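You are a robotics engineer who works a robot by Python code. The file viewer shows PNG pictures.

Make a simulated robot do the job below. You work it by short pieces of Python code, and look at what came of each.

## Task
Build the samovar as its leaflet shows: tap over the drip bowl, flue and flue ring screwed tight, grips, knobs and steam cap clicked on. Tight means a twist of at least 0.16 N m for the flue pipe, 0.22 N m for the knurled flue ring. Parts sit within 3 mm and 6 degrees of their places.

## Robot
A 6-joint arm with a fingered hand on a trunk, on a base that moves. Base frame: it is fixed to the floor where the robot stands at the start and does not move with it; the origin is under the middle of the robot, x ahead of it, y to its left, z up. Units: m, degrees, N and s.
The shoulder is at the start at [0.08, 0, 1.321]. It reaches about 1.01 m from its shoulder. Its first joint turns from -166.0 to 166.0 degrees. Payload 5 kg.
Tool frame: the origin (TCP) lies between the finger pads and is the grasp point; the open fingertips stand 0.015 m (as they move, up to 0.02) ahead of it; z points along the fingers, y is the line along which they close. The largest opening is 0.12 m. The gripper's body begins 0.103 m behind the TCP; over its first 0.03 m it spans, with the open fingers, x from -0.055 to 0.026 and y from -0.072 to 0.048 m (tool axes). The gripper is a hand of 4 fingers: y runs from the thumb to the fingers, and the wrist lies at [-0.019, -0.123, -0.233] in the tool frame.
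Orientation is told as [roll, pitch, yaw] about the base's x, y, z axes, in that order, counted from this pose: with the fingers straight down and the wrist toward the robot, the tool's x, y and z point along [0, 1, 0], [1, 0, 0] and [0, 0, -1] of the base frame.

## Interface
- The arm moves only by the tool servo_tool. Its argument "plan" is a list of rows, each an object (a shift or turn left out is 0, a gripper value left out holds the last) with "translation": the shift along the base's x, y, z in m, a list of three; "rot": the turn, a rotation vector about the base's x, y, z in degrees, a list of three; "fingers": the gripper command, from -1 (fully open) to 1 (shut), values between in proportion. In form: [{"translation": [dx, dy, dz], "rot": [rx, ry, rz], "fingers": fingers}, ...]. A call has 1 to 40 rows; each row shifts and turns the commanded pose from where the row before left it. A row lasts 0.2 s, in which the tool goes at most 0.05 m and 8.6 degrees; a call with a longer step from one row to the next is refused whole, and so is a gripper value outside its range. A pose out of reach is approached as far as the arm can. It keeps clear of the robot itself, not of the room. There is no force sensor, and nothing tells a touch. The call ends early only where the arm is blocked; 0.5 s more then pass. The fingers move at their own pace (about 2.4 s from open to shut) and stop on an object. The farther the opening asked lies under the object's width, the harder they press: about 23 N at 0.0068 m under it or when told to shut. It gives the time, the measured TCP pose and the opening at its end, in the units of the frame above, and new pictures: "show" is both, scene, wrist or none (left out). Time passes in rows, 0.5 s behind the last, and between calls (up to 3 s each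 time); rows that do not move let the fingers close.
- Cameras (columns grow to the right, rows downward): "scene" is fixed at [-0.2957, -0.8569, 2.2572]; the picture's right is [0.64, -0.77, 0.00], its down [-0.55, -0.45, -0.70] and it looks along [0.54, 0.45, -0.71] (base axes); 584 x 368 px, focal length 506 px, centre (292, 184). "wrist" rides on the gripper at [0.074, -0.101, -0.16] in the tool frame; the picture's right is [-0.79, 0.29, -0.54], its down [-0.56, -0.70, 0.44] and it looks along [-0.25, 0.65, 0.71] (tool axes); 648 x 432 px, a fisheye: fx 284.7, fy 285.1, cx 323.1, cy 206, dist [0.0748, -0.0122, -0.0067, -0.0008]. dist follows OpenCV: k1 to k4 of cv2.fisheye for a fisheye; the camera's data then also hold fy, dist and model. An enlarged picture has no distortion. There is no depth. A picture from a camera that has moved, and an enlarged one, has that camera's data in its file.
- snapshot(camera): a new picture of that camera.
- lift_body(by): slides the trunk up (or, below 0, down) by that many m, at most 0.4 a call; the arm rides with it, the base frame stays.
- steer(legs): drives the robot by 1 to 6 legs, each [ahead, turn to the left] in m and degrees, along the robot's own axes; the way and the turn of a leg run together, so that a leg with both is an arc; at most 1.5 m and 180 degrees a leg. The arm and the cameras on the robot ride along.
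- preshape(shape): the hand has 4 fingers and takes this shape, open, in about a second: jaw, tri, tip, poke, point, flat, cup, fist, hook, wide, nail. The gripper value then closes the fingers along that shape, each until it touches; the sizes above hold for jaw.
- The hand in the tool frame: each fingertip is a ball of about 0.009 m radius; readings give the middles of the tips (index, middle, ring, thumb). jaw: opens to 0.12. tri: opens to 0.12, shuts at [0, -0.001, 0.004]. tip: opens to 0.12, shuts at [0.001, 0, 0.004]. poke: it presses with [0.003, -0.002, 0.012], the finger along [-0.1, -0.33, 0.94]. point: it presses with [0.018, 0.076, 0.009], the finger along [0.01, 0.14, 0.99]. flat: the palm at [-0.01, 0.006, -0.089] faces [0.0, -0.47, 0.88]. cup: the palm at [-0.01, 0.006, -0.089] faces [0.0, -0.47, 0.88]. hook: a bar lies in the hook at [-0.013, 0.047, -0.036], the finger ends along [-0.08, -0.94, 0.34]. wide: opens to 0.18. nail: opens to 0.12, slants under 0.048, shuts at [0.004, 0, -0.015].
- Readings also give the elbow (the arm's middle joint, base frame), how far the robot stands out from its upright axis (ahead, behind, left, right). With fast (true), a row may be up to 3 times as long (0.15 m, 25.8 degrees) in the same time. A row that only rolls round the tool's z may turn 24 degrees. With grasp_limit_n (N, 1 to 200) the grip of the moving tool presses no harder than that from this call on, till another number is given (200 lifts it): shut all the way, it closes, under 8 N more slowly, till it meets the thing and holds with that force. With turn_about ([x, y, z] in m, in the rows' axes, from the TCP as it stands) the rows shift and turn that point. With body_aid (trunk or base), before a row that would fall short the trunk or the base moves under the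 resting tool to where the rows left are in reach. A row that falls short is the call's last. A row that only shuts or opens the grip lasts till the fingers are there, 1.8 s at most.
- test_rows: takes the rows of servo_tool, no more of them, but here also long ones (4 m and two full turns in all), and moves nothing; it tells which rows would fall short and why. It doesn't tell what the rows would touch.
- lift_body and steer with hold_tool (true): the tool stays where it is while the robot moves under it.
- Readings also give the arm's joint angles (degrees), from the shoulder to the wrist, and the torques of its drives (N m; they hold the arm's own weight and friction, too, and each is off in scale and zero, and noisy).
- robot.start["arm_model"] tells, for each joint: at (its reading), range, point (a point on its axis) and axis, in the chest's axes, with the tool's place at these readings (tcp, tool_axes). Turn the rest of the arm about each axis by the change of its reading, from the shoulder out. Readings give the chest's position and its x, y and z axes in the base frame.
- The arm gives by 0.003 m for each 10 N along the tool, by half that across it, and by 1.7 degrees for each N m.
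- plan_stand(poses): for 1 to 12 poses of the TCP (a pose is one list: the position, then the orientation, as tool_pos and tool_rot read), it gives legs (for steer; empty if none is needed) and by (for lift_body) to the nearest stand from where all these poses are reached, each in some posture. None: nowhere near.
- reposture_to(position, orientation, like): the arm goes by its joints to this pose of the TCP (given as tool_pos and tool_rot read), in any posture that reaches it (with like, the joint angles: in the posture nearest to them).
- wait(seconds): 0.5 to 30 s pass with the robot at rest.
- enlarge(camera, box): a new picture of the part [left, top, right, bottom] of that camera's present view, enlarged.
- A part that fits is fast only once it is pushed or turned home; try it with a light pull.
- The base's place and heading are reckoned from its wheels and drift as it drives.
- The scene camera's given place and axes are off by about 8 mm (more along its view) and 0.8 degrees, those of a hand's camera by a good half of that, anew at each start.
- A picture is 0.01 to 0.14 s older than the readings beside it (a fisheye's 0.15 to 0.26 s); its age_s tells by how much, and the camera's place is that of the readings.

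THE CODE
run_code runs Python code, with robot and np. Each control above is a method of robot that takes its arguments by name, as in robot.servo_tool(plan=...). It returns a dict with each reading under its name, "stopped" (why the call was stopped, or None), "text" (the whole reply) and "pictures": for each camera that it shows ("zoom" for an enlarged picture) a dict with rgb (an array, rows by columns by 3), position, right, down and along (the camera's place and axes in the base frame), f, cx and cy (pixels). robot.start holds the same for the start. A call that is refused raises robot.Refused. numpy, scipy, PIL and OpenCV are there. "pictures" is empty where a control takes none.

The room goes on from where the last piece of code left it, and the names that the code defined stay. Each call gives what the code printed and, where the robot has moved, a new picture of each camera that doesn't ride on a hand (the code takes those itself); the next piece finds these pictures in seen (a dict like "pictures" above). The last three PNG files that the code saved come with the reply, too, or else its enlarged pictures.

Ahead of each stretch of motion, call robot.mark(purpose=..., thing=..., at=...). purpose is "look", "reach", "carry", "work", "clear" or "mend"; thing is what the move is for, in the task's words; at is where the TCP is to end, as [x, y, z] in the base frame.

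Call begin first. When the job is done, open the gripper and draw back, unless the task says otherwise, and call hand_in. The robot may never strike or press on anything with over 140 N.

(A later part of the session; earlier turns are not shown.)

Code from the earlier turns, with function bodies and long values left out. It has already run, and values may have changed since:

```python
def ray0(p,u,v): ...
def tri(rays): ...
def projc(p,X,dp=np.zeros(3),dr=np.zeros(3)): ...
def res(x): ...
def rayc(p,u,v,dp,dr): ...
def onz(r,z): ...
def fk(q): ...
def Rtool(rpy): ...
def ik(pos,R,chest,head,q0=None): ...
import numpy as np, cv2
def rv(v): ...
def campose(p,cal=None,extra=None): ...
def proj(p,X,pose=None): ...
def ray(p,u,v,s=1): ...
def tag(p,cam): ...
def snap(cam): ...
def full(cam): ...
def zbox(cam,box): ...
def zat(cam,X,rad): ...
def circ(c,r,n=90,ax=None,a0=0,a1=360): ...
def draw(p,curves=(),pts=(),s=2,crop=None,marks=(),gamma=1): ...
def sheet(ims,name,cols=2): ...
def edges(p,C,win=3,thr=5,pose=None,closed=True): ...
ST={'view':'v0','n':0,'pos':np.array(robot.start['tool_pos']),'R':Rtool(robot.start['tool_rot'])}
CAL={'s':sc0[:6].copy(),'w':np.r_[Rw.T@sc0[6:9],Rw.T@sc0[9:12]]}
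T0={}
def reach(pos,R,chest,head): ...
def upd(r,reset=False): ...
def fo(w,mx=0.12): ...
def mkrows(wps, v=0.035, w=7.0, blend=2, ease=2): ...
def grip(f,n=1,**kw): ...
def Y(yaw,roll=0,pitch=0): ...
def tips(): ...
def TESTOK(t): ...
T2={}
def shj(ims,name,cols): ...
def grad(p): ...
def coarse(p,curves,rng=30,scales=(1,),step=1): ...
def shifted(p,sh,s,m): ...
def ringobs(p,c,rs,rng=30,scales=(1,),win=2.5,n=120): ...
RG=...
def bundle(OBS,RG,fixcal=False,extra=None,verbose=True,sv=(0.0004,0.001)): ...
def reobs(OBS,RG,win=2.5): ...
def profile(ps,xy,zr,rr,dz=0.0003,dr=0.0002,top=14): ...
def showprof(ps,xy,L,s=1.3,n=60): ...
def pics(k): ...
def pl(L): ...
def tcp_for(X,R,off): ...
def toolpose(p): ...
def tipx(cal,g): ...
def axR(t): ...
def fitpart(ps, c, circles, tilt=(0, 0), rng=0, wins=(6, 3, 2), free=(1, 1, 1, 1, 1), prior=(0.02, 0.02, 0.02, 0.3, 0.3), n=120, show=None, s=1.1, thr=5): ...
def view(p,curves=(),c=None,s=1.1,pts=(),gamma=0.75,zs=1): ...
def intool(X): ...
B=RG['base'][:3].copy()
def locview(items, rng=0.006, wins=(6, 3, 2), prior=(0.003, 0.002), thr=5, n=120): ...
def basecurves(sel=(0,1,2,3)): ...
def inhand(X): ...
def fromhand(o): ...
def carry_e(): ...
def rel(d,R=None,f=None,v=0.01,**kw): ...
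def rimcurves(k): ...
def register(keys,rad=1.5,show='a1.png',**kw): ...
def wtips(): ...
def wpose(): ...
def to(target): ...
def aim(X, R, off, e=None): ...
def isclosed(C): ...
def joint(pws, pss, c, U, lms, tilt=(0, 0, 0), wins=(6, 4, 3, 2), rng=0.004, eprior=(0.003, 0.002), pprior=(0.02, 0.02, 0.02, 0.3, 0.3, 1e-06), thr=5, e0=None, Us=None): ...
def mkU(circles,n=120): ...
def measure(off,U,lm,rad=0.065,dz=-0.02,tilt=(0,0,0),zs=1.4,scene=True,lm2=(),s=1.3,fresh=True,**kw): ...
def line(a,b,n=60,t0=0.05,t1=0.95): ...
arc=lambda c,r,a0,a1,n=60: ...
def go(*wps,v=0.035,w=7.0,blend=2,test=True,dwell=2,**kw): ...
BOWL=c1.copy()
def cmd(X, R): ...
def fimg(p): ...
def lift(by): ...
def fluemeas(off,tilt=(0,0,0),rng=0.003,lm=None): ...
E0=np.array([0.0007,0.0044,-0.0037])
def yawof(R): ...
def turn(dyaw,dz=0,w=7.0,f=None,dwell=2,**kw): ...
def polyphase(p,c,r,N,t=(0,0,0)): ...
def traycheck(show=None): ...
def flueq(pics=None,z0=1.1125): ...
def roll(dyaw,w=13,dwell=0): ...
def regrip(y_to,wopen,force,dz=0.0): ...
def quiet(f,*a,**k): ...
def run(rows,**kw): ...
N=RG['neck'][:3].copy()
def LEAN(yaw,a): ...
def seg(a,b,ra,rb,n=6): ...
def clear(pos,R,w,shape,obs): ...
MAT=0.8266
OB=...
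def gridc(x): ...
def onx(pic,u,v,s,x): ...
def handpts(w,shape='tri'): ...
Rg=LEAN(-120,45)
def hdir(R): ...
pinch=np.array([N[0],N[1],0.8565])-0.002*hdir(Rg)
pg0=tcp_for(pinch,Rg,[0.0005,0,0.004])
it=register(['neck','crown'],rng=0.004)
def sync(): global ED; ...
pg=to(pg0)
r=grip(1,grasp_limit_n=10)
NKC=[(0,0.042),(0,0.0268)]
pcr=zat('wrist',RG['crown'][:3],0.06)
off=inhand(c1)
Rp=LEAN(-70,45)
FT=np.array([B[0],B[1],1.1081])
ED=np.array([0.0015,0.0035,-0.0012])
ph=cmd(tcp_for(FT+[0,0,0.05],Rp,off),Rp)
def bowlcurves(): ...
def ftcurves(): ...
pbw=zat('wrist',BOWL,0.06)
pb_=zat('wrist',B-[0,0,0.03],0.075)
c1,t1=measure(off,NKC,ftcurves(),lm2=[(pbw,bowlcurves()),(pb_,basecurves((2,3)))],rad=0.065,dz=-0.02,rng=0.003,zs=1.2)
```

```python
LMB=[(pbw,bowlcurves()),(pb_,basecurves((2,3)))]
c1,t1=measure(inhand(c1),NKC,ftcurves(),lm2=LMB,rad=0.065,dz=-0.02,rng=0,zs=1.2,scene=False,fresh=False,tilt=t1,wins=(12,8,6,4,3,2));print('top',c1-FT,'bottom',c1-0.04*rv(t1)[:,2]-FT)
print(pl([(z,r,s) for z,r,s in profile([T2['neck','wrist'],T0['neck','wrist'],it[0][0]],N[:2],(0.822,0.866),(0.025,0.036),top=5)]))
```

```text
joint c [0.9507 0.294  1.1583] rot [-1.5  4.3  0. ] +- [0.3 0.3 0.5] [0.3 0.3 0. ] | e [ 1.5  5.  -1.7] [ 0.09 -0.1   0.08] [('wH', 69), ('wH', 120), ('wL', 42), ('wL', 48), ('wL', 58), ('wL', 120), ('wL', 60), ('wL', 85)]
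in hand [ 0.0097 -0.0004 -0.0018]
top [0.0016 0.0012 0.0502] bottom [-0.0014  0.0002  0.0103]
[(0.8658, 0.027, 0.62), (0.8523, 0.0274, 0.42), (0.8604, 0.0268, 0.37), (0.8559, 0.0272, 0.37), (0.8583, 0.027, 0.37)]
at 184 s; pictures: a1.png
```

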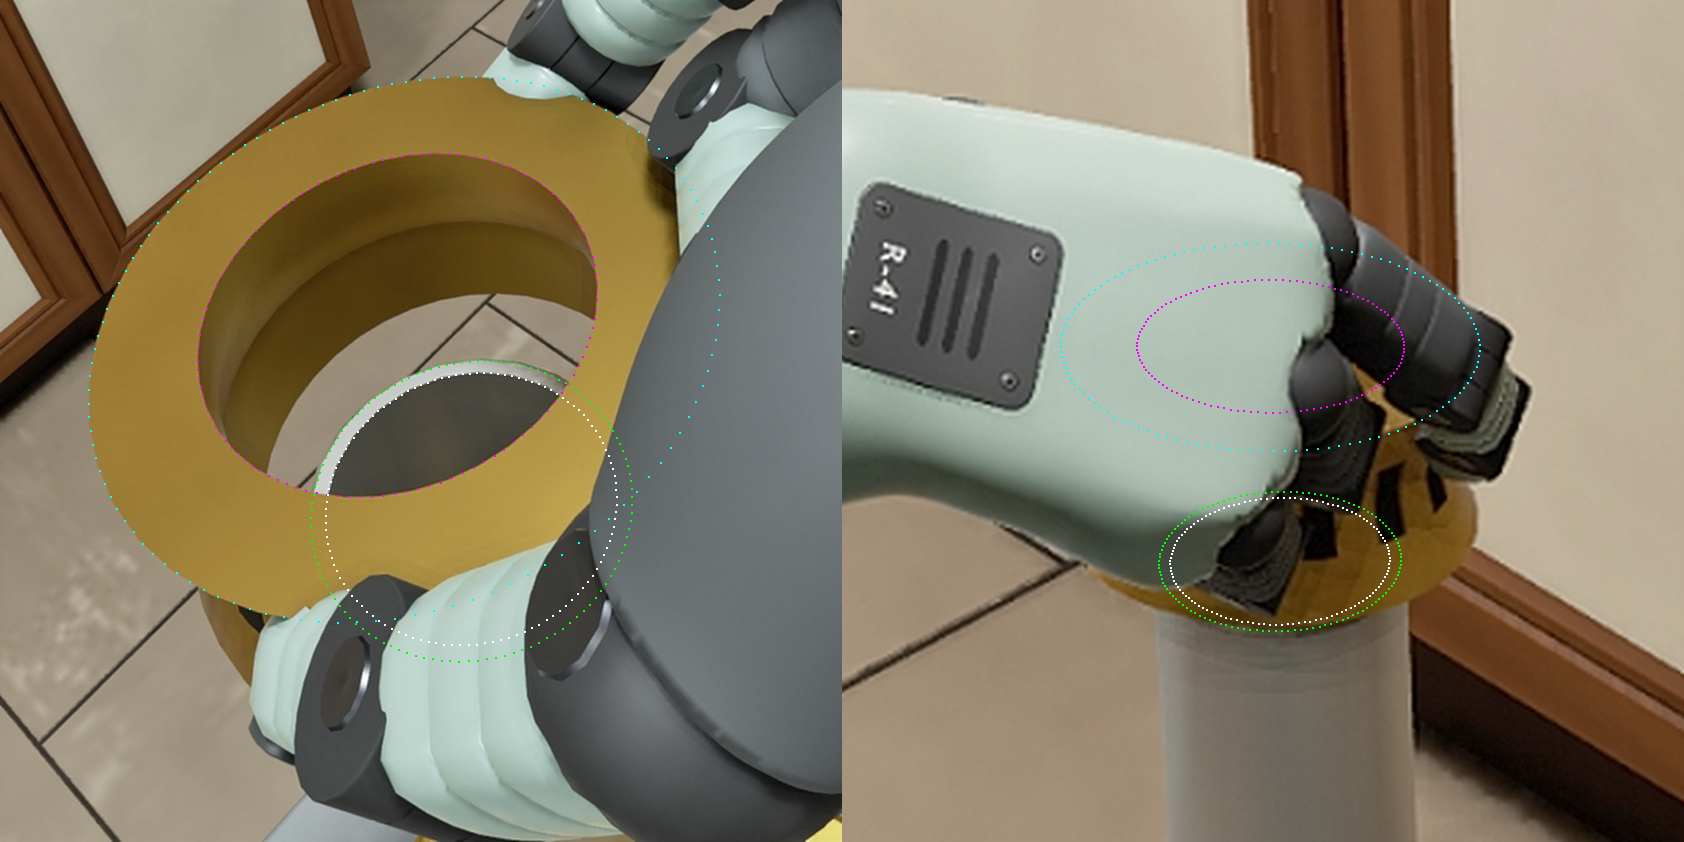

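```python
off=inhand(c1)
go((ST['cp']+[-0.0009,-0.001,-0.008],None),(ST['cp']+[-0.0009,-0.001,-0.066],None),v=0.007,dwell=2)
def neckmeas(off,U=NKC,tilt=(0,0,0),**kw):
    carry_e();pbw=zat('wrist',BOWL,0.06);pb_=zat('wrist',B-[0,0,0.03],0.075)
    LMB=[(pbw,bowlcurves()),(pb_,basecurves((2,3)))];locview(LMB,rng=0.003)
    c,t=measure(off,U,[],lm2=LMB,rad=0.065,dz=-0.005,rng=0.002,zs=1.2,scene=False,wins=(10,8,6,4,3,2),tilt=tilt,**kw);print('c-axis',c-[B[0],B[1],0],ST['r']['fingertips']);return c,t
c1,t1=neckmeas(off)
```

```text
[v71] t=186.8 pos [0.943, 0.2863, 1.0882] rot [45.3, -0.1, -69.8] open 0.0655 | dev mm [1.2 0.1 3.1] deg [ 0.  -0.3  0.2] | q [-5.4, 24.4, 0.0, 92.9, -44.4, -81.6, 107.8] tq [-0.19, 21.08, -1.71, 12.43, -1.52, 1.85, -0.04]  
view v71 mm [ 3.1  4.6 -2.2] deg [ 0.07 -0.    0.12] +- [0.4 0.4 0.3] [66, 101, 57, 70]
joint c [0.9501 0.2927 1.0931] rot [-1.5  4.6  0. ] +- [0.5 0.5 0.6] [0.3 0.3 0. ] | e [ 3.2  4.5 -2.3] [0.1  0.01 0.14] [('wH', 66), ('wH', 62), ('wL', 66), ('wL', 100), ('wL', 60), ('wL', 70)]
in hand [ 0.0096 -0.0004 -0.002 ]
c-axis [ 0.001  -0.0001  1.0931] [[0.0002, 0.0425, 0.0052], [-0.0116, -0.0035, -0.0693], [-0.0327, -0.0046, -0.0777], [-0.0012, -0.0428, 0.003]]
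at 187 s; pictures: scene, a1.png
```

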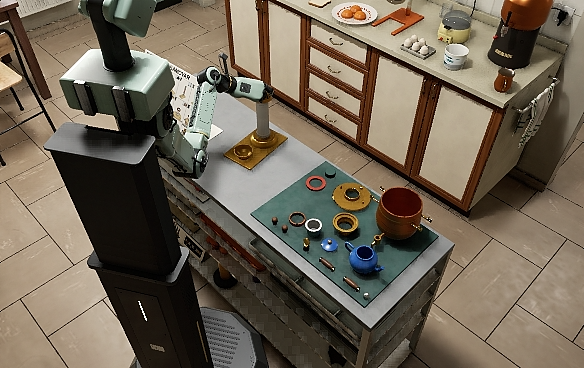

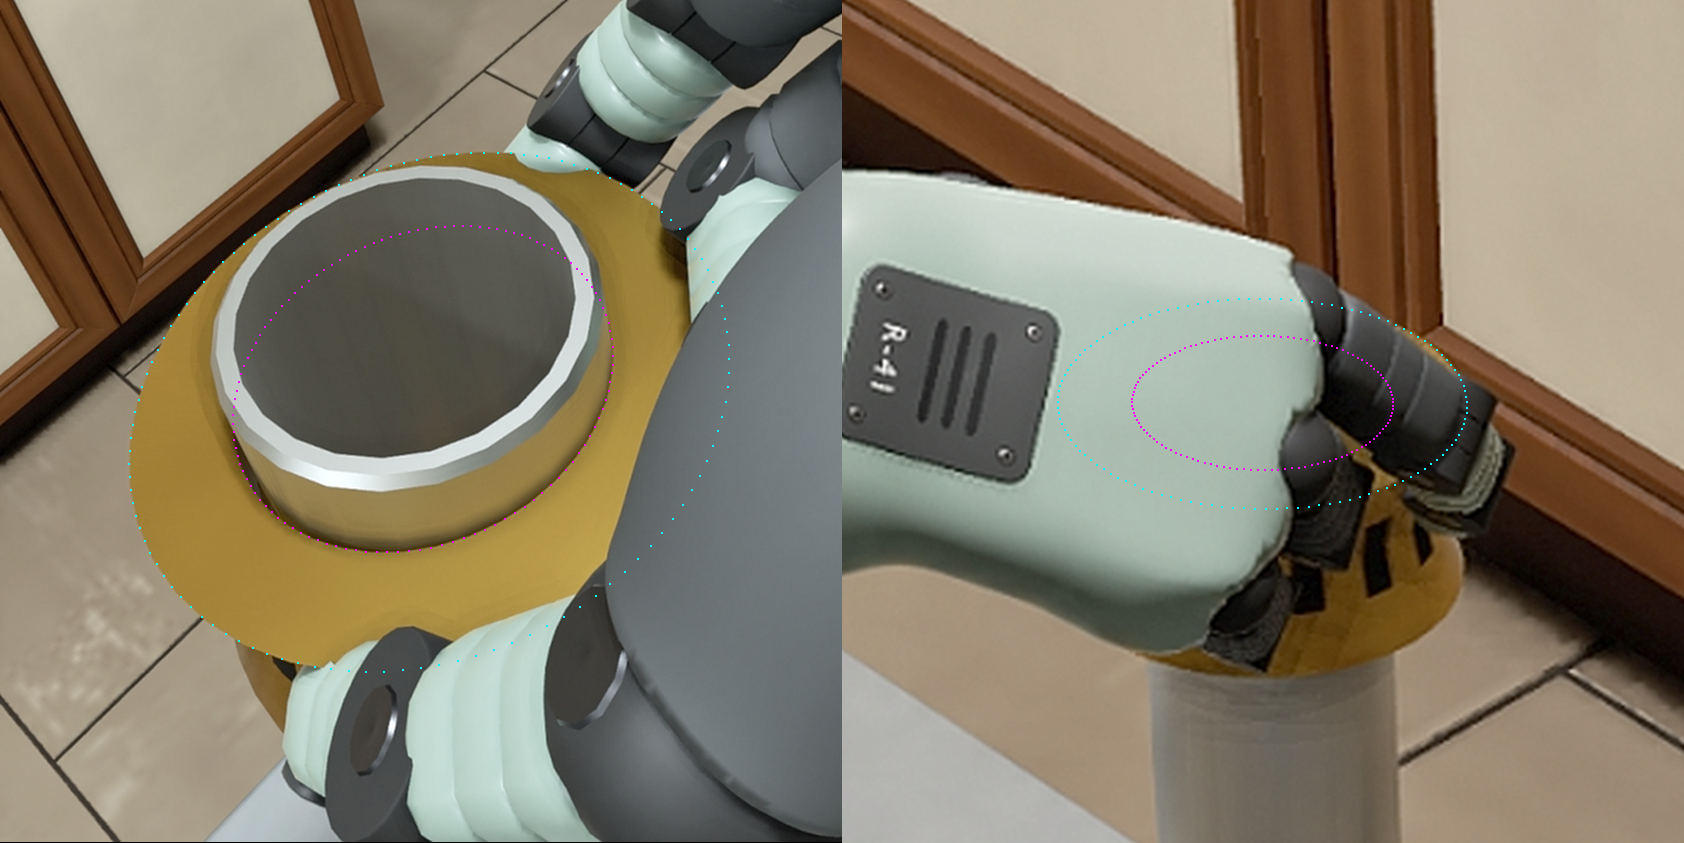

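```python
off=inhand(c1);p,R=wpose();piv=c1-0.01*rv(t1)[:,2];pivo=inhand(piv)
Rn=rv(-t1*[1,1,0])@ST['cR']
def cmdfor(X,Rn,o):  # keeps the present offset between command and true pose
    p,R=wpose();return ST['cp']+(np.array(X)-Rn@ST['cR'].T@R@o)-p
go((cmdfor([B[0],B[1],1.05],Rn,pivo),Rn,None,0.012),(cmdfor([B[0],B[1],0.918],Rn,pivo),Rn),v=0.016,dwell=2)
c1,t1=neckmeas(off)
```

```text
[v72] t=190.1 pos [0.9437, 0.2866, 0.9217] rot [50.1, -0.2, -70.1] open 0.0654 | dev mm [2.2 0.1 2.1] deg [ 0.1 -0.2 -0.1] | q [-5.7, 19.4, 0.0, 69.6, -54.5, -59.8, 134.3] tq [-0.28, 18.97, -1.8, 13.62, -1.7, 0.92, -0.05]  
view v72 mm [ 2.6  6.4 -3.1] deg [ 0.03 -0.    0.11] +- [0.1 0.2 0.2] [71, 83, 10, 56]
joint c [0.9494 0.2937 0.9277] rot [-0.1  1.4  0. ] +- [0.4 0.3 0.5] [0.5 0.5 0. ] | e [ 2.6  6.4 -3.1] [ 0.04 -0.    0.14] [('wH', 42), ('wH', 60), ('wL', 72), ('wL', 82), ('wL', 10), ('wL', 55)]
in hand [ 0.0102 -0.0006 -0.0021]
c-axis [0.0003 0.0009 0.9277] [[0.0002, 0.0425, 0.0052], [-0.0116, -0.0035, -0.0693], [-0.0327, -0.0046, -0.0777], [-0.0007, -0.0439, 0.0027]]
at 190 s; pictures: scene, a1.png
```

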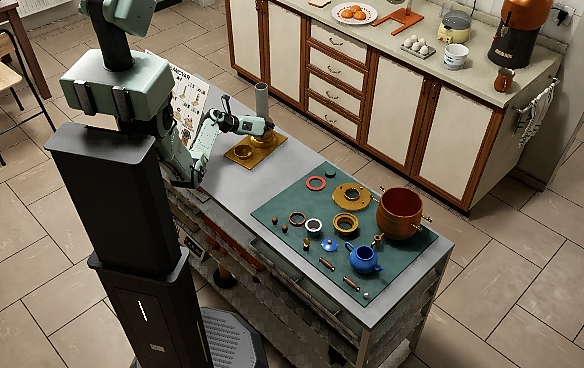

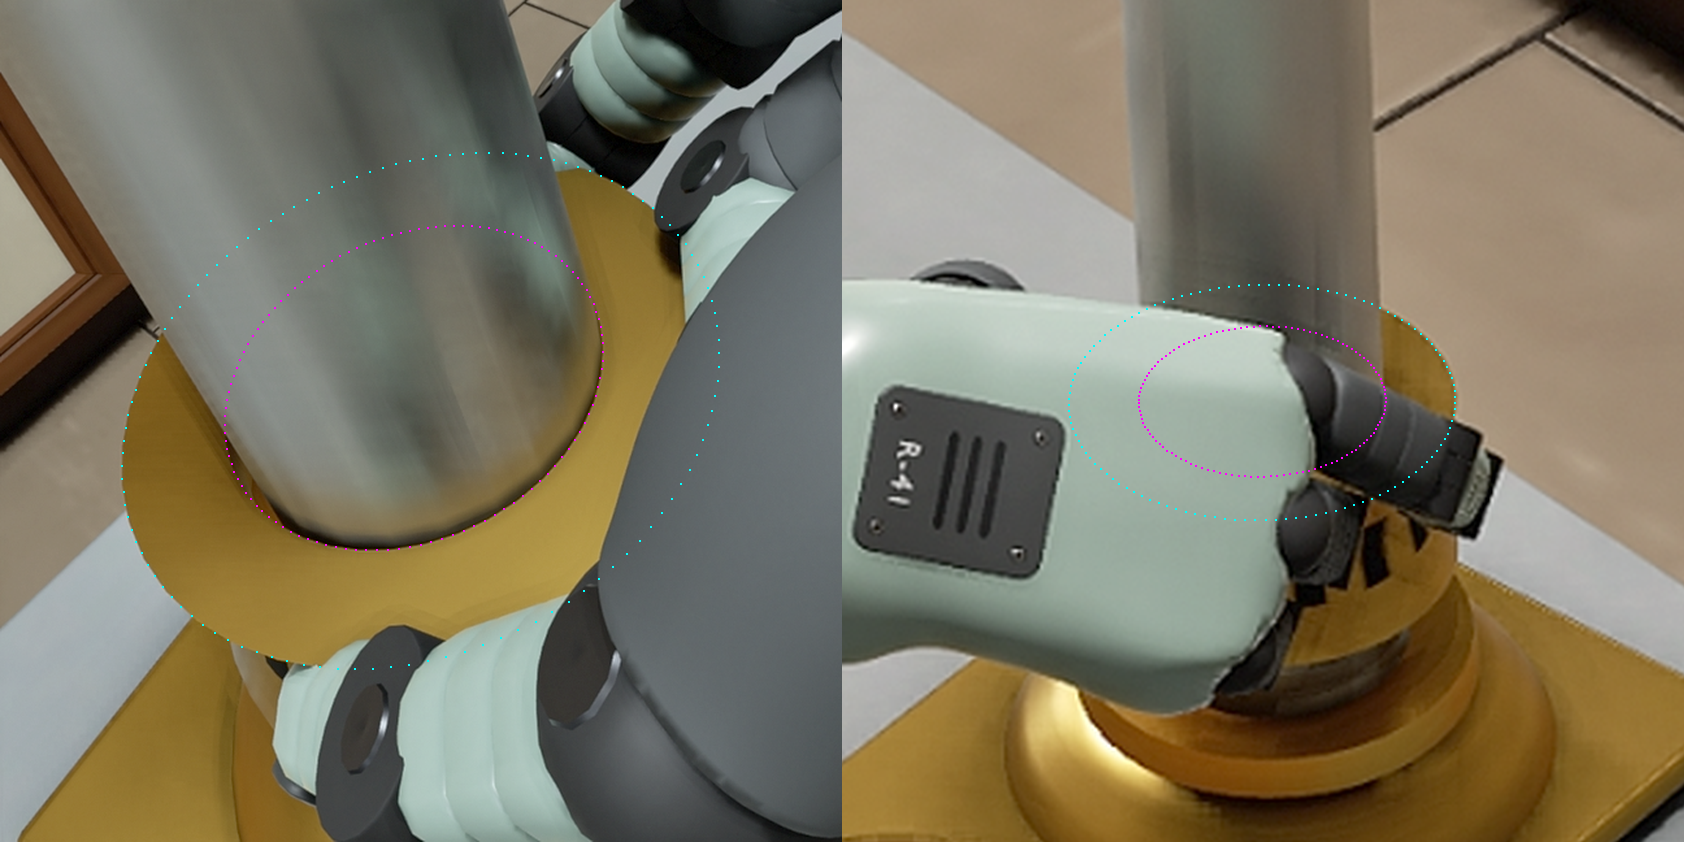

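```python
off=inhand(c1)
go((ST['cp']+[-0.0003,-0.0008,-0.008],None),(ST['cp']+[-0.0003,-0.0008,-0.0245],None),v=0.005,dwell=2)
c1,t1=neckmeas(off)
```

```text
[v73] t=192.0 pos [0.9431, 0.287, 0.8975] rot [50.1, -0.2, -70.0] open 0.0653 | dev mm [1.9 1.3 2.4] deg [ 0.1 -0.2  0. ] | q [-5.7, 20.0, 0.0, 64.5, -56.7, -57.2, 138.6] tq [-0.88, 18.93, -0.96, 13.32, -1.65, 0.54, -0.28]  
view v73 mm [ 2.2  4.9 -2.8] deg [ 0.05 -0.    0.13] +- [0.1 0.1 0.3] [76, 70, 12, 46]
joint c [0.9492 0.2931 0.9037] rot [ 0.1  0.3 -0. ] +- [0.3 0.2 0.5] [0.5 0.5 0. ] | e [ 2.1  5.  -2.8] [ 0.07 -0.01  0.18] [('wH', 41), ('wH', 62), ('wL', 74), ('wL', 70), ('wL', 11), ('wL', 46)]
in hand [ 0.0103 -0.0006 -0.0022]
c-axis [0.     0.0004 0.9037] [[0.0006, 0.0423, 0.0048], [-0.0116, -0.0035, -0.0693], [-0.0327, -0.0046, -0.0777], [-0.0007, -0.0439, 0.0027]]
at 192 s; pictures: scene, a1.png
```

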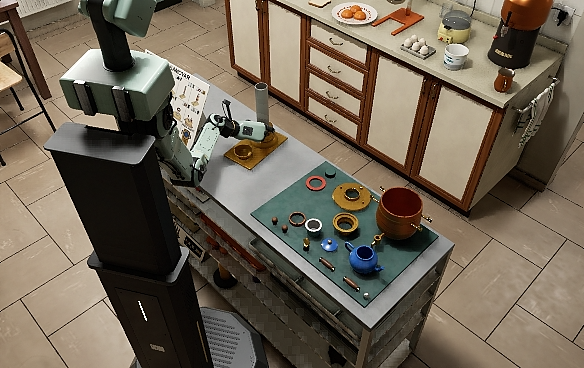

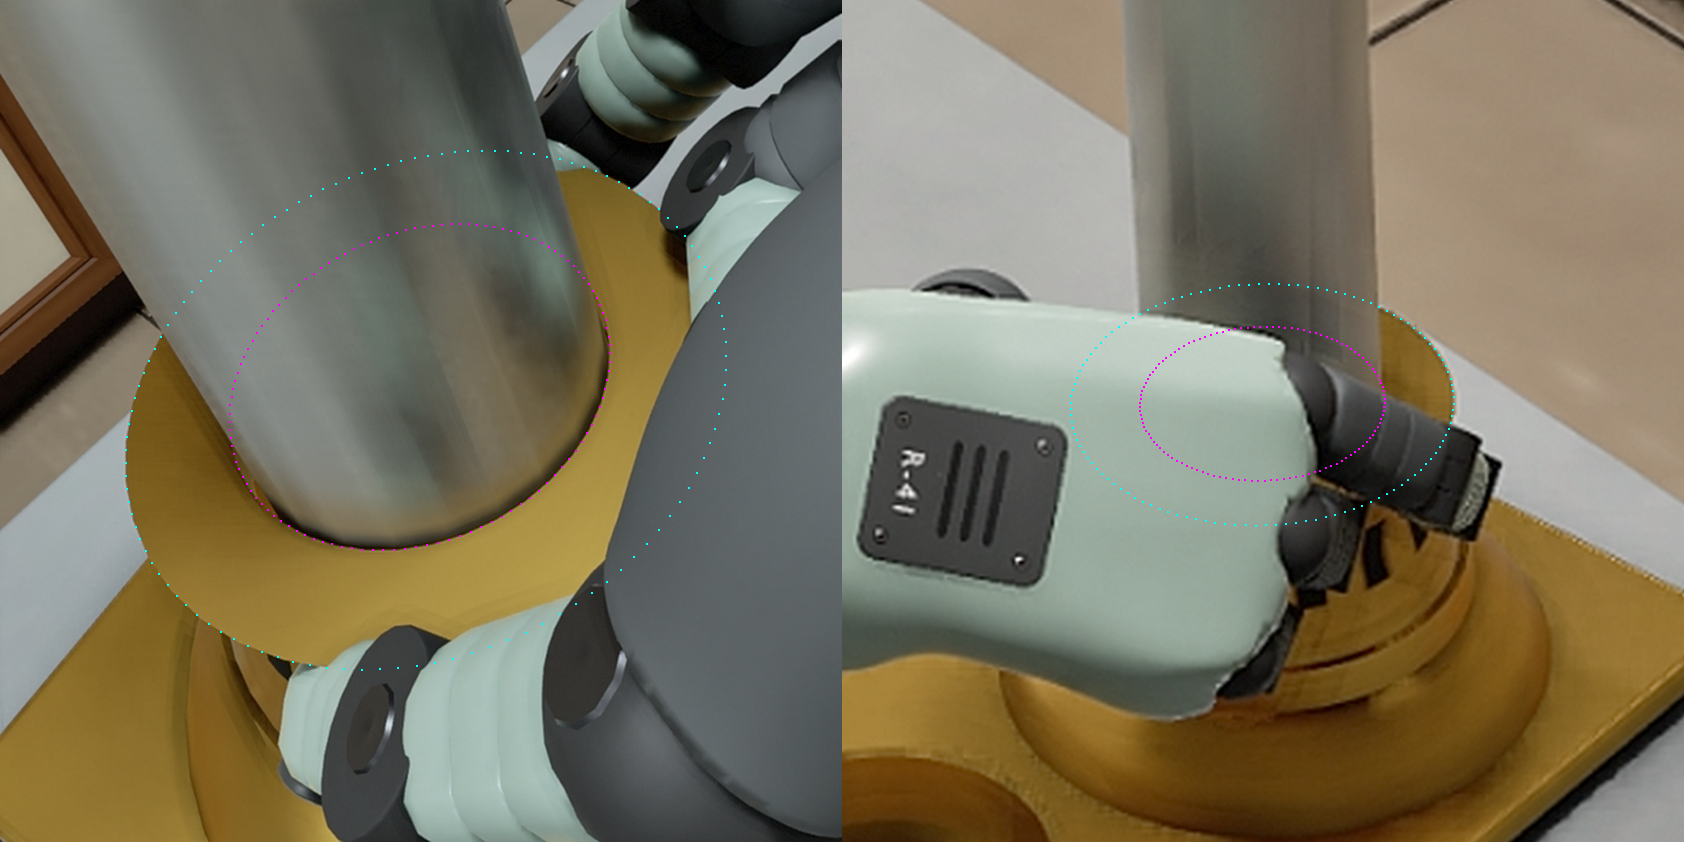

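```python
NECK=np.array([B[0],B[1],0.9036])
robot.mark(purpose='clear',thing='neck',at=(ST['cp']+[-0.08,-0.04,0.05]).tolist())
grip(fo(0.098));sync()
h=hdir(ST['cR']);GK=RG['gasket'][:3].copy();Rg=LEAN(-70,45)
pg0=tcp_for([GK[0],GK[1],MAT+0.0094],Rg,[0.0003,0,0.0045])
OB.pop('gasket',None);print(clear(pg0,Rg,0.095,'tip',OB)[:6])
go((ST['cp']-0.03*h+[0,0,0.018],None,None,0.016),(ST['cp']-0.085*h+[0,0,0.045],None),v=0.025,dwell=0)
robot.mark(purpose='reach',thing='gasket',at=pg0.tolist())
go(([0.86,0.14,0.94],Rg,fo(0.095)),(cmd(pg0+[0,0.01,0.05],Rg),Rg),(cmd(pg0+[0,0,0.022],Rg),Rg,None,0.018),v=0.04,dwell=3)
CAL[ST['view']]=np.r_[E0,0,0,0]
it=register(['gasket','crown'],rng=0.004);print(ST['r']['fingertips'],ST['r']['elbow'])
sn=zat('scene',NECK,0.05);fitpart([sn],NECK,[(0,0.042,120,330),(-0.04,0.042,140,300)],free=(0,0,1,0,0),show='a2.png')
```

```text
[v74] t=193.8 pos [0.9416, 0.2866, 0.9007] rot [50.0, -0.3, -70.0] open 0.0979 | dev mm [0.4 0.9 5.6] deg [-0.1 -0.2  0. ] | q [-5.8, 20.0, 0.0, 64.9, -56.5, -57.6, 138.2] tq [-0.23, 17.84, -1.27, 9.6, -0.88, 0.44, -0.09]  
ED [-1.2  0.   6. ]
[(('thumb', 'mat'), 1), (('index', 'mat'), 2), (('ring', 'mat'), 5), (('index', 'lid'), 12), (('middle', 'mat'), 20), (('palm', 'mat'), 32)]
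[v75] t=195.6 pos [0.86, 0.2565, 0.9418] rot [50.0, -0.3, -70.0] open 0.0979 | dev mm [-1.3 -0.3  1.7] deg [-0.1 -0.2  0. ] | q [-7.9, 6.4, 0.0, 91.0, -51.8, -66.7, 128.1] tq [-0.51, 12.53, -1.18, 11.23, -1.54, 0.99, -0.14]  
[v76] t=198.7 pos [0.8744, -0.0483, 0.8579] rot [44.7, 0.1, -70.1] open 0.0958 | dev mm [ 1.6 -0.8  3. ] deg [-0.   0.3 -0.1] | q [35.2, 2.3, 0.0, 84.7, -23.9, -35.0, 88.3] tq [-0.56, 12.31, -1.06, 12.7, -0.43, 1.63, -0.07]  
view v76 mm [ 2.3  3.  -3.1] deg [0.02 0.05 0.09] +- [0.2 0.1 0.3] [63, 113, 106]
hand at [ 0.8774 -0.0447  0.8548]
[[-0.0004, 0.0576, 0.0054], [-0.0105, -0.0036, -0.055], [-0.033, -0.0084, -0.0649], [-0.0006, -0.0571, 0.0048]] [0.3348, 0.068, 1.0677]
fit c [0.9492 0.2928 0.904 ] tilt [0. 0.] +- [0.  0.  0.2] [0. 0.] [('s', 116), ('s', 97)]
at 199 s; pictures: scene, a1.png, a2.png
```

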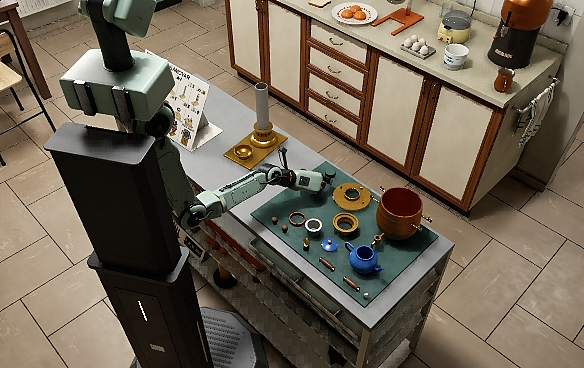

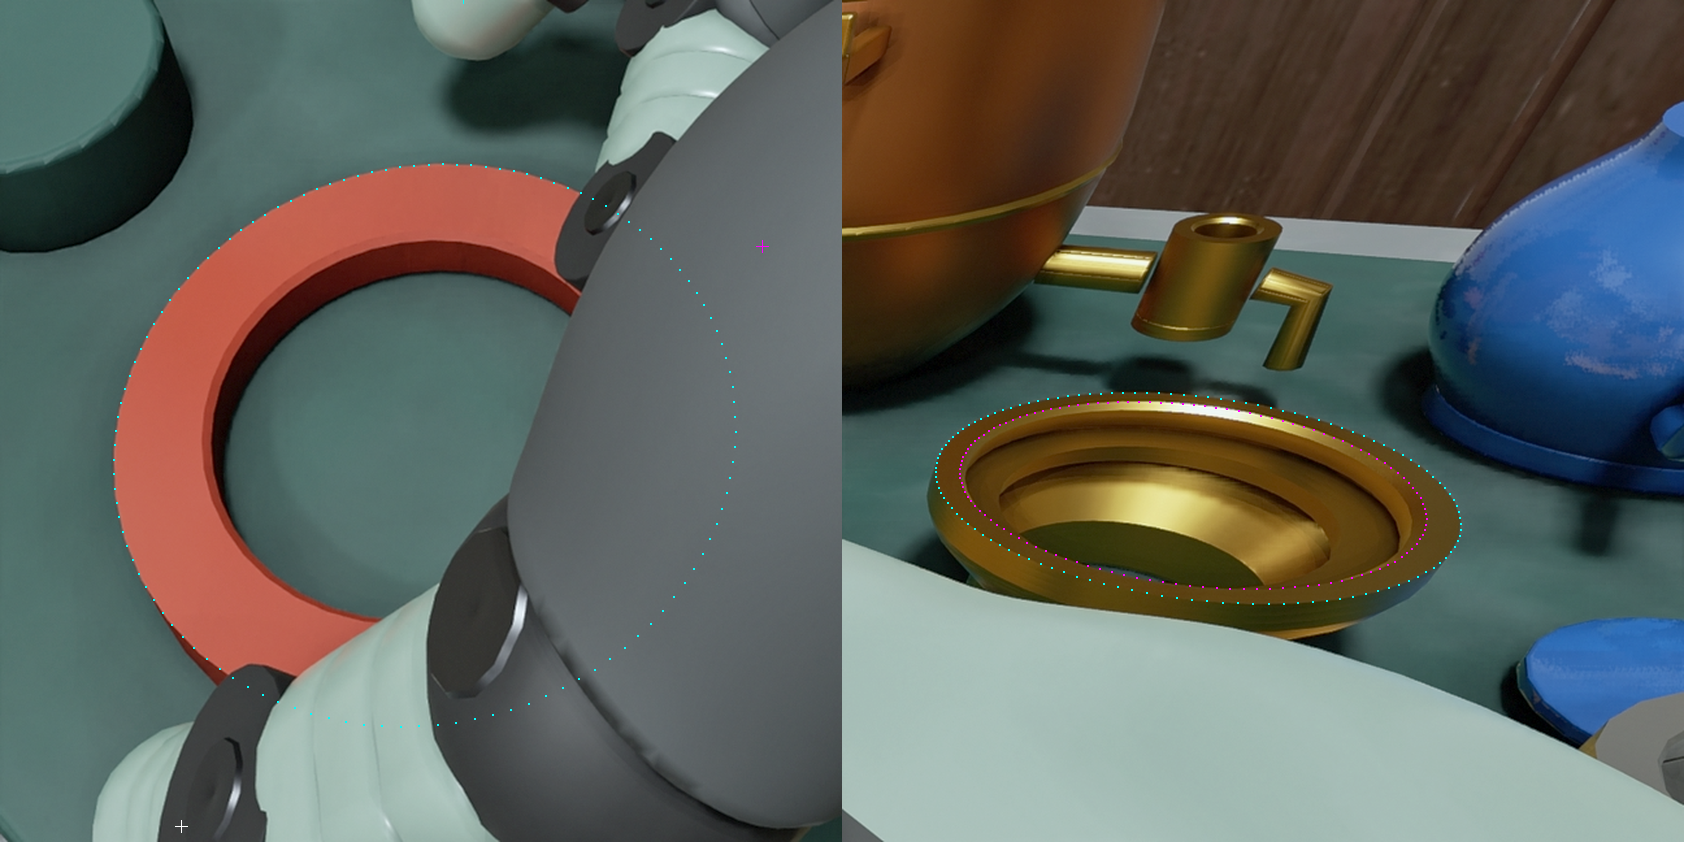

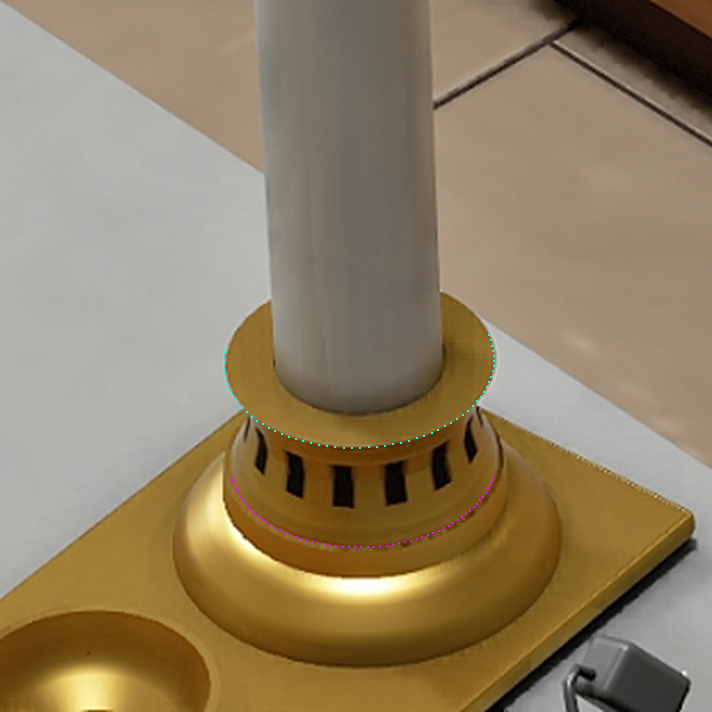

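```python
sync();pg=to(pg0)
go((pg+[0,0,0.007],None),(pg,None,fo(0.088),0.004),v=0.008,dwell=2)
carry_e();it=register(['gasket','crown'],rng=0.003,show=None);print(wpose()[0]-pg0,wtips()[[0,3]])
r=grip(1,grasp_limit_n=5);print(r['fingertips'])
GKC=[(0,0.039),(-0.0012,0.0268),(-0.008,0.0268)]
carry_e();pcr=zat('wrist',RG['crown'][:3],0.06);locview([(pcr,rimcurves('crown'))],rng=0.003)
c1,t1=measure(inhand(GK),GKC[:2],[],lm2=[(pcr,rimcurves('crown'))],rad=0.06,dz=-0.005,rng=0.004,zs=1.2,scene=False);print(c1-GK,wtips()[[0,3]])
```

```text
ED [ 4.6  2.9 -0.1]
[v77] t=200.8 pos [0.8692, -0.0499, 0.8424] rot [45.1, -0.1, -70.0] open 0.0801 | dev mm [2.1 0.4 3.3] deg [-0.1 -0.1  0. ] | q [35.7, 1.9, 0.0, 82.3, -24.9, -32.2, 89.5] tq [-0.66, 9.54, -1.12, 11.51, -0.23, 1.18, -0.2]  
view v77 mm [ 3.5  2.6 -2.3] deg [ 0.01 -0.05 -0.2 ] +- [0.2 0.1 0.3] [70, 106, 107]
hand at [ 0.8725 -0.0488  0.8398]
[ 0.0008 -0.0013  0.0008] [[ 0.8921 -0.0941  0.8369]
 [ 0.8584  0.0003  0.8377]]
[v78] t=201.5 pos [0.869, -0.0499, 0.8424] rot [45.1, -0.1, -70.0] open 0.0744 | dev mm [1.9 0.4 3.3] deg [-0.1 -0.1  0. ] | q [35.8, 1.9, 0.0, 82.4, -24.9, -32.2, 89.4] tq [-1.03, 9.17, -1.18, 10.67, -0.35, 1.15, -0.25]  
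[[0.0015, 0.0442, 0.0046], [-0.0107, -0.0045, -0.0629], [-0.0329, -0.0075, -0.0728], [0.0024, -0.047, 0.0036]]
view v78 mm [ 2.7  4.2 -2.1] deg [0.02 0.01 0.  ] +- [0.5 0.6 0.6] [117, 107]
joint c [ 0.8737 -0.0441  0.836 ] rot [-0.4 -0.3  0. ] +- [0.6 0.7 0.8] [0.5 0.4 0. ] | e [ 2.8  4.3 -2. ] [0.04 0.02 0.  ] [('wH', 63), ('wH', 81), ('wL', 117), ('wL', 106)]
in hand [-0.0008 -0.0021  0.005 ]
[-0.0012  0.0022  0.0004] [[ 0.8908 -0.0871  0.8378]
 [ 0.8596 -0.0015  0.8394]]
at 201 s; pictures: scene, a1.png
```

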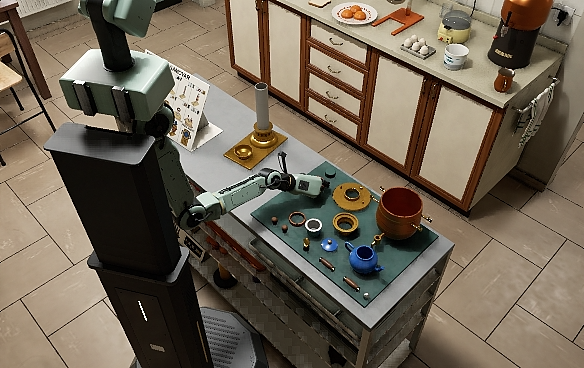

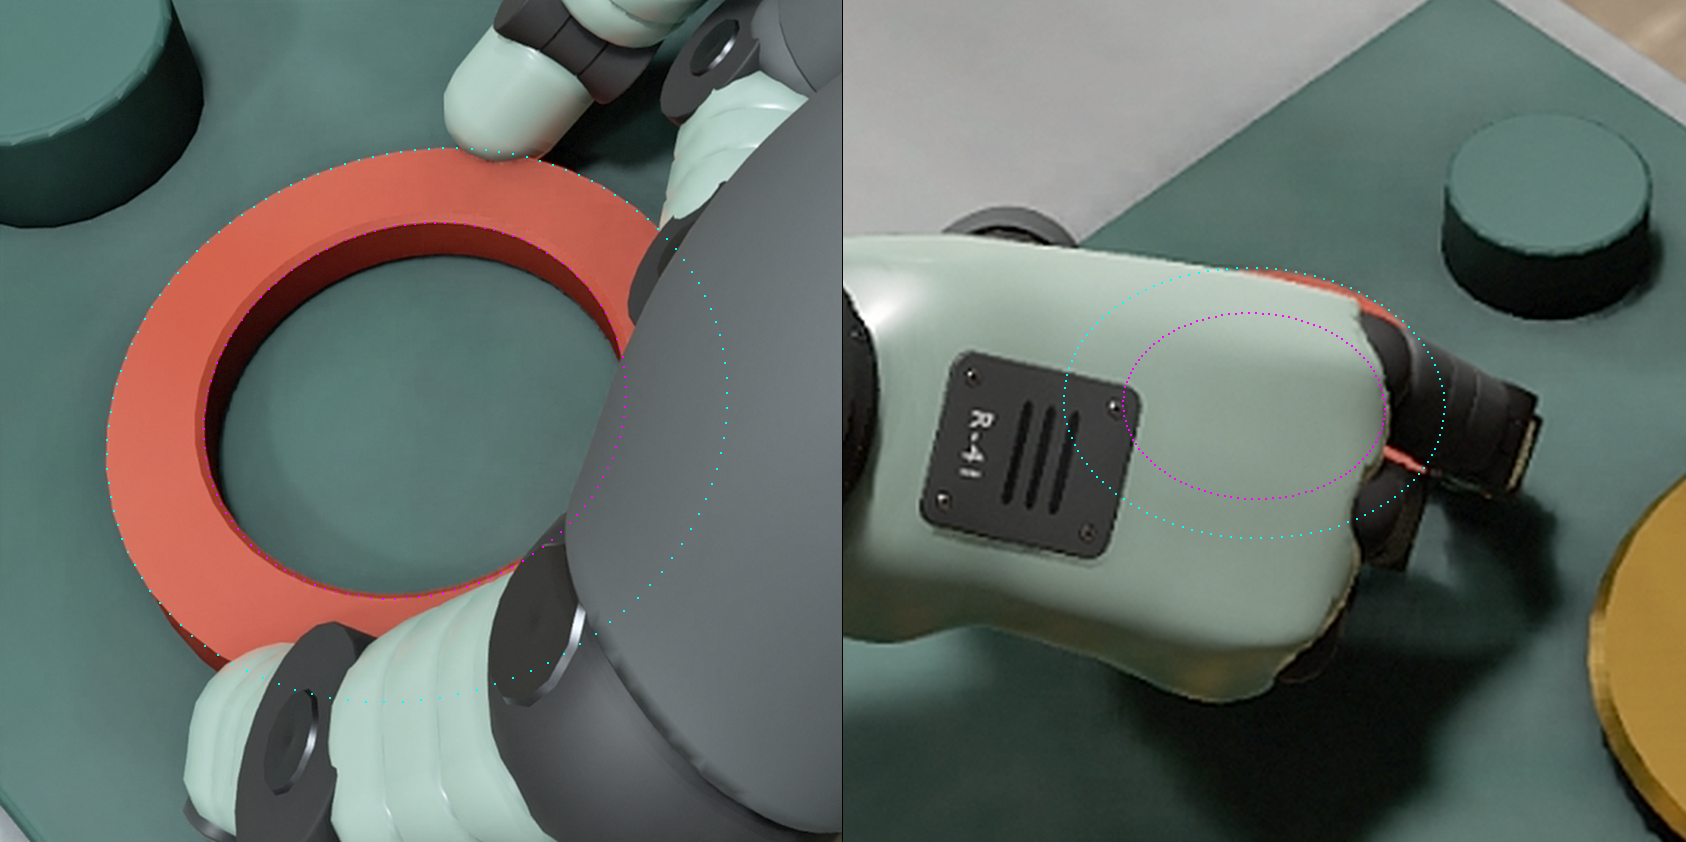

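```python
rel([0,0,-0.004],v=0.002,dwell=1)
carry_e();locview([(zat('wrist',RG['crown'][:3],0.06),rimcurves('crown'))],rng=0.003);print(wtips()[[0,3]],ST['r']['fingertips'])
robot.mark(purpose='carry',thing='gasket',at=[B[0],B[1],0.915])
rel([0,0,0.02],v=0.004,dwell=2);print(ST['r']['fingertips'])
carry_e();pcr=zat('wrist',RG['crown'][:3],0.06);locview([(pcr,rimcurves('crown'))],rng=0.003)
c1,t1=measure(np.array([0,-0.002,0.004]),GKC[:2],[],lm2=[(pcr,rimcurves('crown'))],rad=0.06,dz=-0.005,rng=0.004,zs=1.2,scene=False,wins=(10,8,6,4,3,2));print(c1-GK,wtips()[[0,3]])
```

```text
[v79] t=202.6 pos [0.8669, -0.0502, 0.8416] rot [45.3, -0.2, -70.0] open 0.0731 | dev mm [-0.2  0.1  6.5] deg [-0.1 -0.4  0. ] | q [35.8, 1.9, 0.0, 82.1, -25.1, -31.6, 89.7] tq [-1.04, 6.89, -1.67, 7.52, -0.11, 0.01, -0.49]  
view v79 mm [ 4.1  2.8 -2.6] deg [ 0.02 -0.01  0.01] +- [0.5 0.6 0.6] [113, 107]
[[ 0.8904 -0.0875  0.8374]
 [ 0.8591 -0.0018  0.8386]] [[0.0015, 0.0442, 0.0046], [-0.0107, -0.0022, -0.0671], [-0.0331, -0.0054, -0.0757], [0.0024, -0.047, 0.0036]]
[v80] t=204.5 pos [0.8687, -0.0508, 0.8563] rot [44.8, 0.1, -70.1] open 0.0726 | dev mm [ 1.6 -0.5  1.2] deg [ 0.   0.2 -0.1] | q [35.9, 1.4, 0.0, 85.6, -23.1, -34.7, 87.3] tq [0.26, 12.08, -1.32, 12.05, -0.33, 1.93, 0.02]  
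[[-0.0006, 0.0443, 0.0051], [-0.0107, -0.0022, -0.0671], [-0.0331, -0.0054, -0.0757], [0.0014, -0.0475, 0.0039]]
view v80 mm [ 3.4  3.1 -2.9] deg [0.05 0.01 0.01] +- [0.4 0.6 0.6] [113, 110]
joint c [ 0.8725 -0.0456  0.849 ] rot [-0.3  0.6  0. ] +- [0.6 0.6 0.8] [0.5 0.4 0. ] | e [ 3.4  3.3 -2.8] [0.08 0.02 0.01] [('wH', 54), ('wH', 93), ('wL', 112), ('wL', 110)]
in hand [-0.0019 -0.0014  0.0054]
[-0.0024  0.0007  0.0135] [[ 0.8887 -0.0884  0.85  ]
 [ 0.8581 -0.0019  0.8525]]
at 205 s; pictures: scene, a1.png
```

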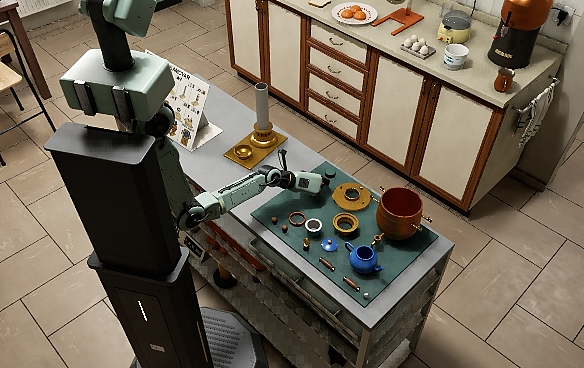

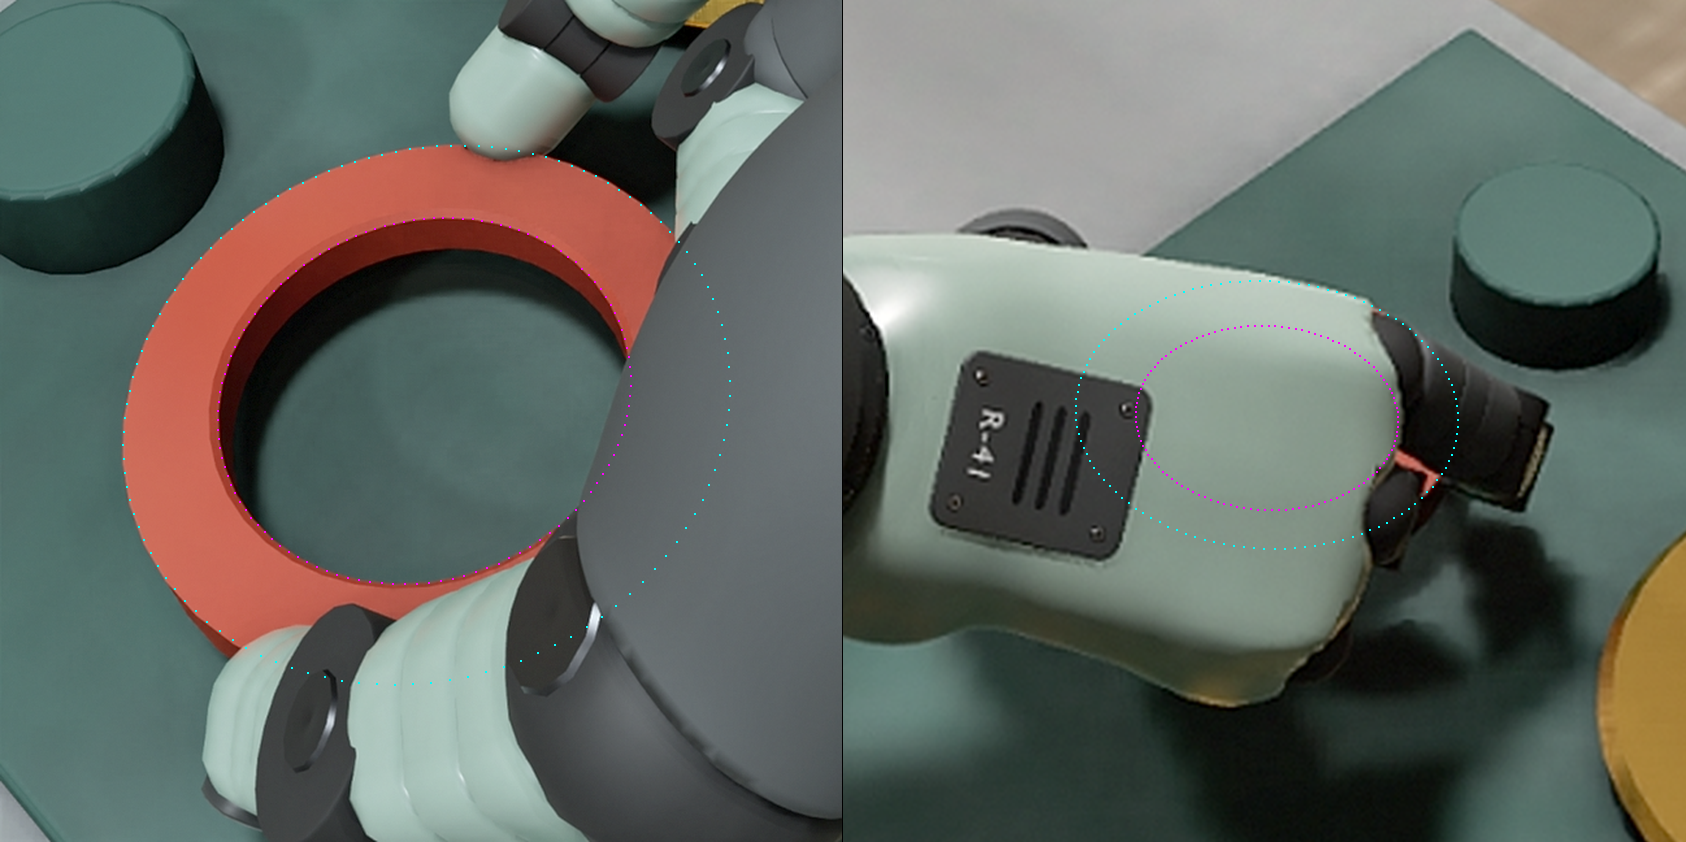

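```python
off=inhand(c1);Rp=LEAN(-70,45)
ED=np.array([0.003,0.005,-0.001])
ph=cmd(tcp_for(FT+[0,0,0.017],Rp,off),Rp)
go((ST['cp']+[0.002,0.01,0.05],None,None,0.025),(ph+[-0.03,-0.10,0.022],Rp),(ph+[0,0,0.016],Rp),(ph,Rp,None,0.008),v=0.036,dwell=3)
CAL[ST['view']]=np.r_[0.0015,0.005,-0.002,0,0,0];print(ST['r']['fingertips'])
pbw=zat('wrist',BOWL,0.06);pb_=zat('wrist',B-[0,0,0.03],0.075)
LMB=[(pbw,bowlcurves()),(pb_,[basecurves()[3],circ(NECK,0.042,120)])];locview(LMB,rng=0.004)
c1,t1=measure(off,GKC[:2],ftcurves(),lm2=LMB,rad=0.06,dz=-0.01,rng=0.002,zs=1.2,scene=False,wins=(10,8,6,4,3,2));print('top',c1-FT)
```

```text
[v81] t=209.0 pos [0.9469, 0.2858, 1.1331] rot [44.8, 0.1, -70.1] open 0.072 | dev mm [2.6 0.2 1.9] deg [ 0.   0.2 -0.1] | q [-5.2, 27.5, 0.0, 96.3, -43.7, -86.6, 103.1] tq [0.24, 19.74, -1.4, 10.58, -1.17, 1.55, -0.11]  
[[-0.0001, 0.0428, 0.0055], [-0.0107, -0.0022, -0.0671], [-0.0331, -0.0054, -0.0757], [0.0014, -0.0475, 0.0039]]
view v81 mm [ 1.4  3.9 -2.2] deg [ 0.03 -0.06  0.09] +- [0.4 0.4 0.3] [63, 120, 79, 39]
joint c [0.9494 0.2933 1.1254] rot [0.2 1.  0. ] +- [0.4 0.2 0.6] [0.4 0.4 0. ] | e [ 1.6  4.  -2.2] [ 0.02 -0.02  0.11] [('wH', 55), ('wH', 90), ('wL', 66), ('wL', 76), ('wL', 63), ('wL', 120), ('wL', 79), ('wL', 43)]
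in hand [-0.0019 -0.0016  0.0058]
top [0.0003 0.0005 0.0173]
at 209 s; pictures: scene, a1.png
```

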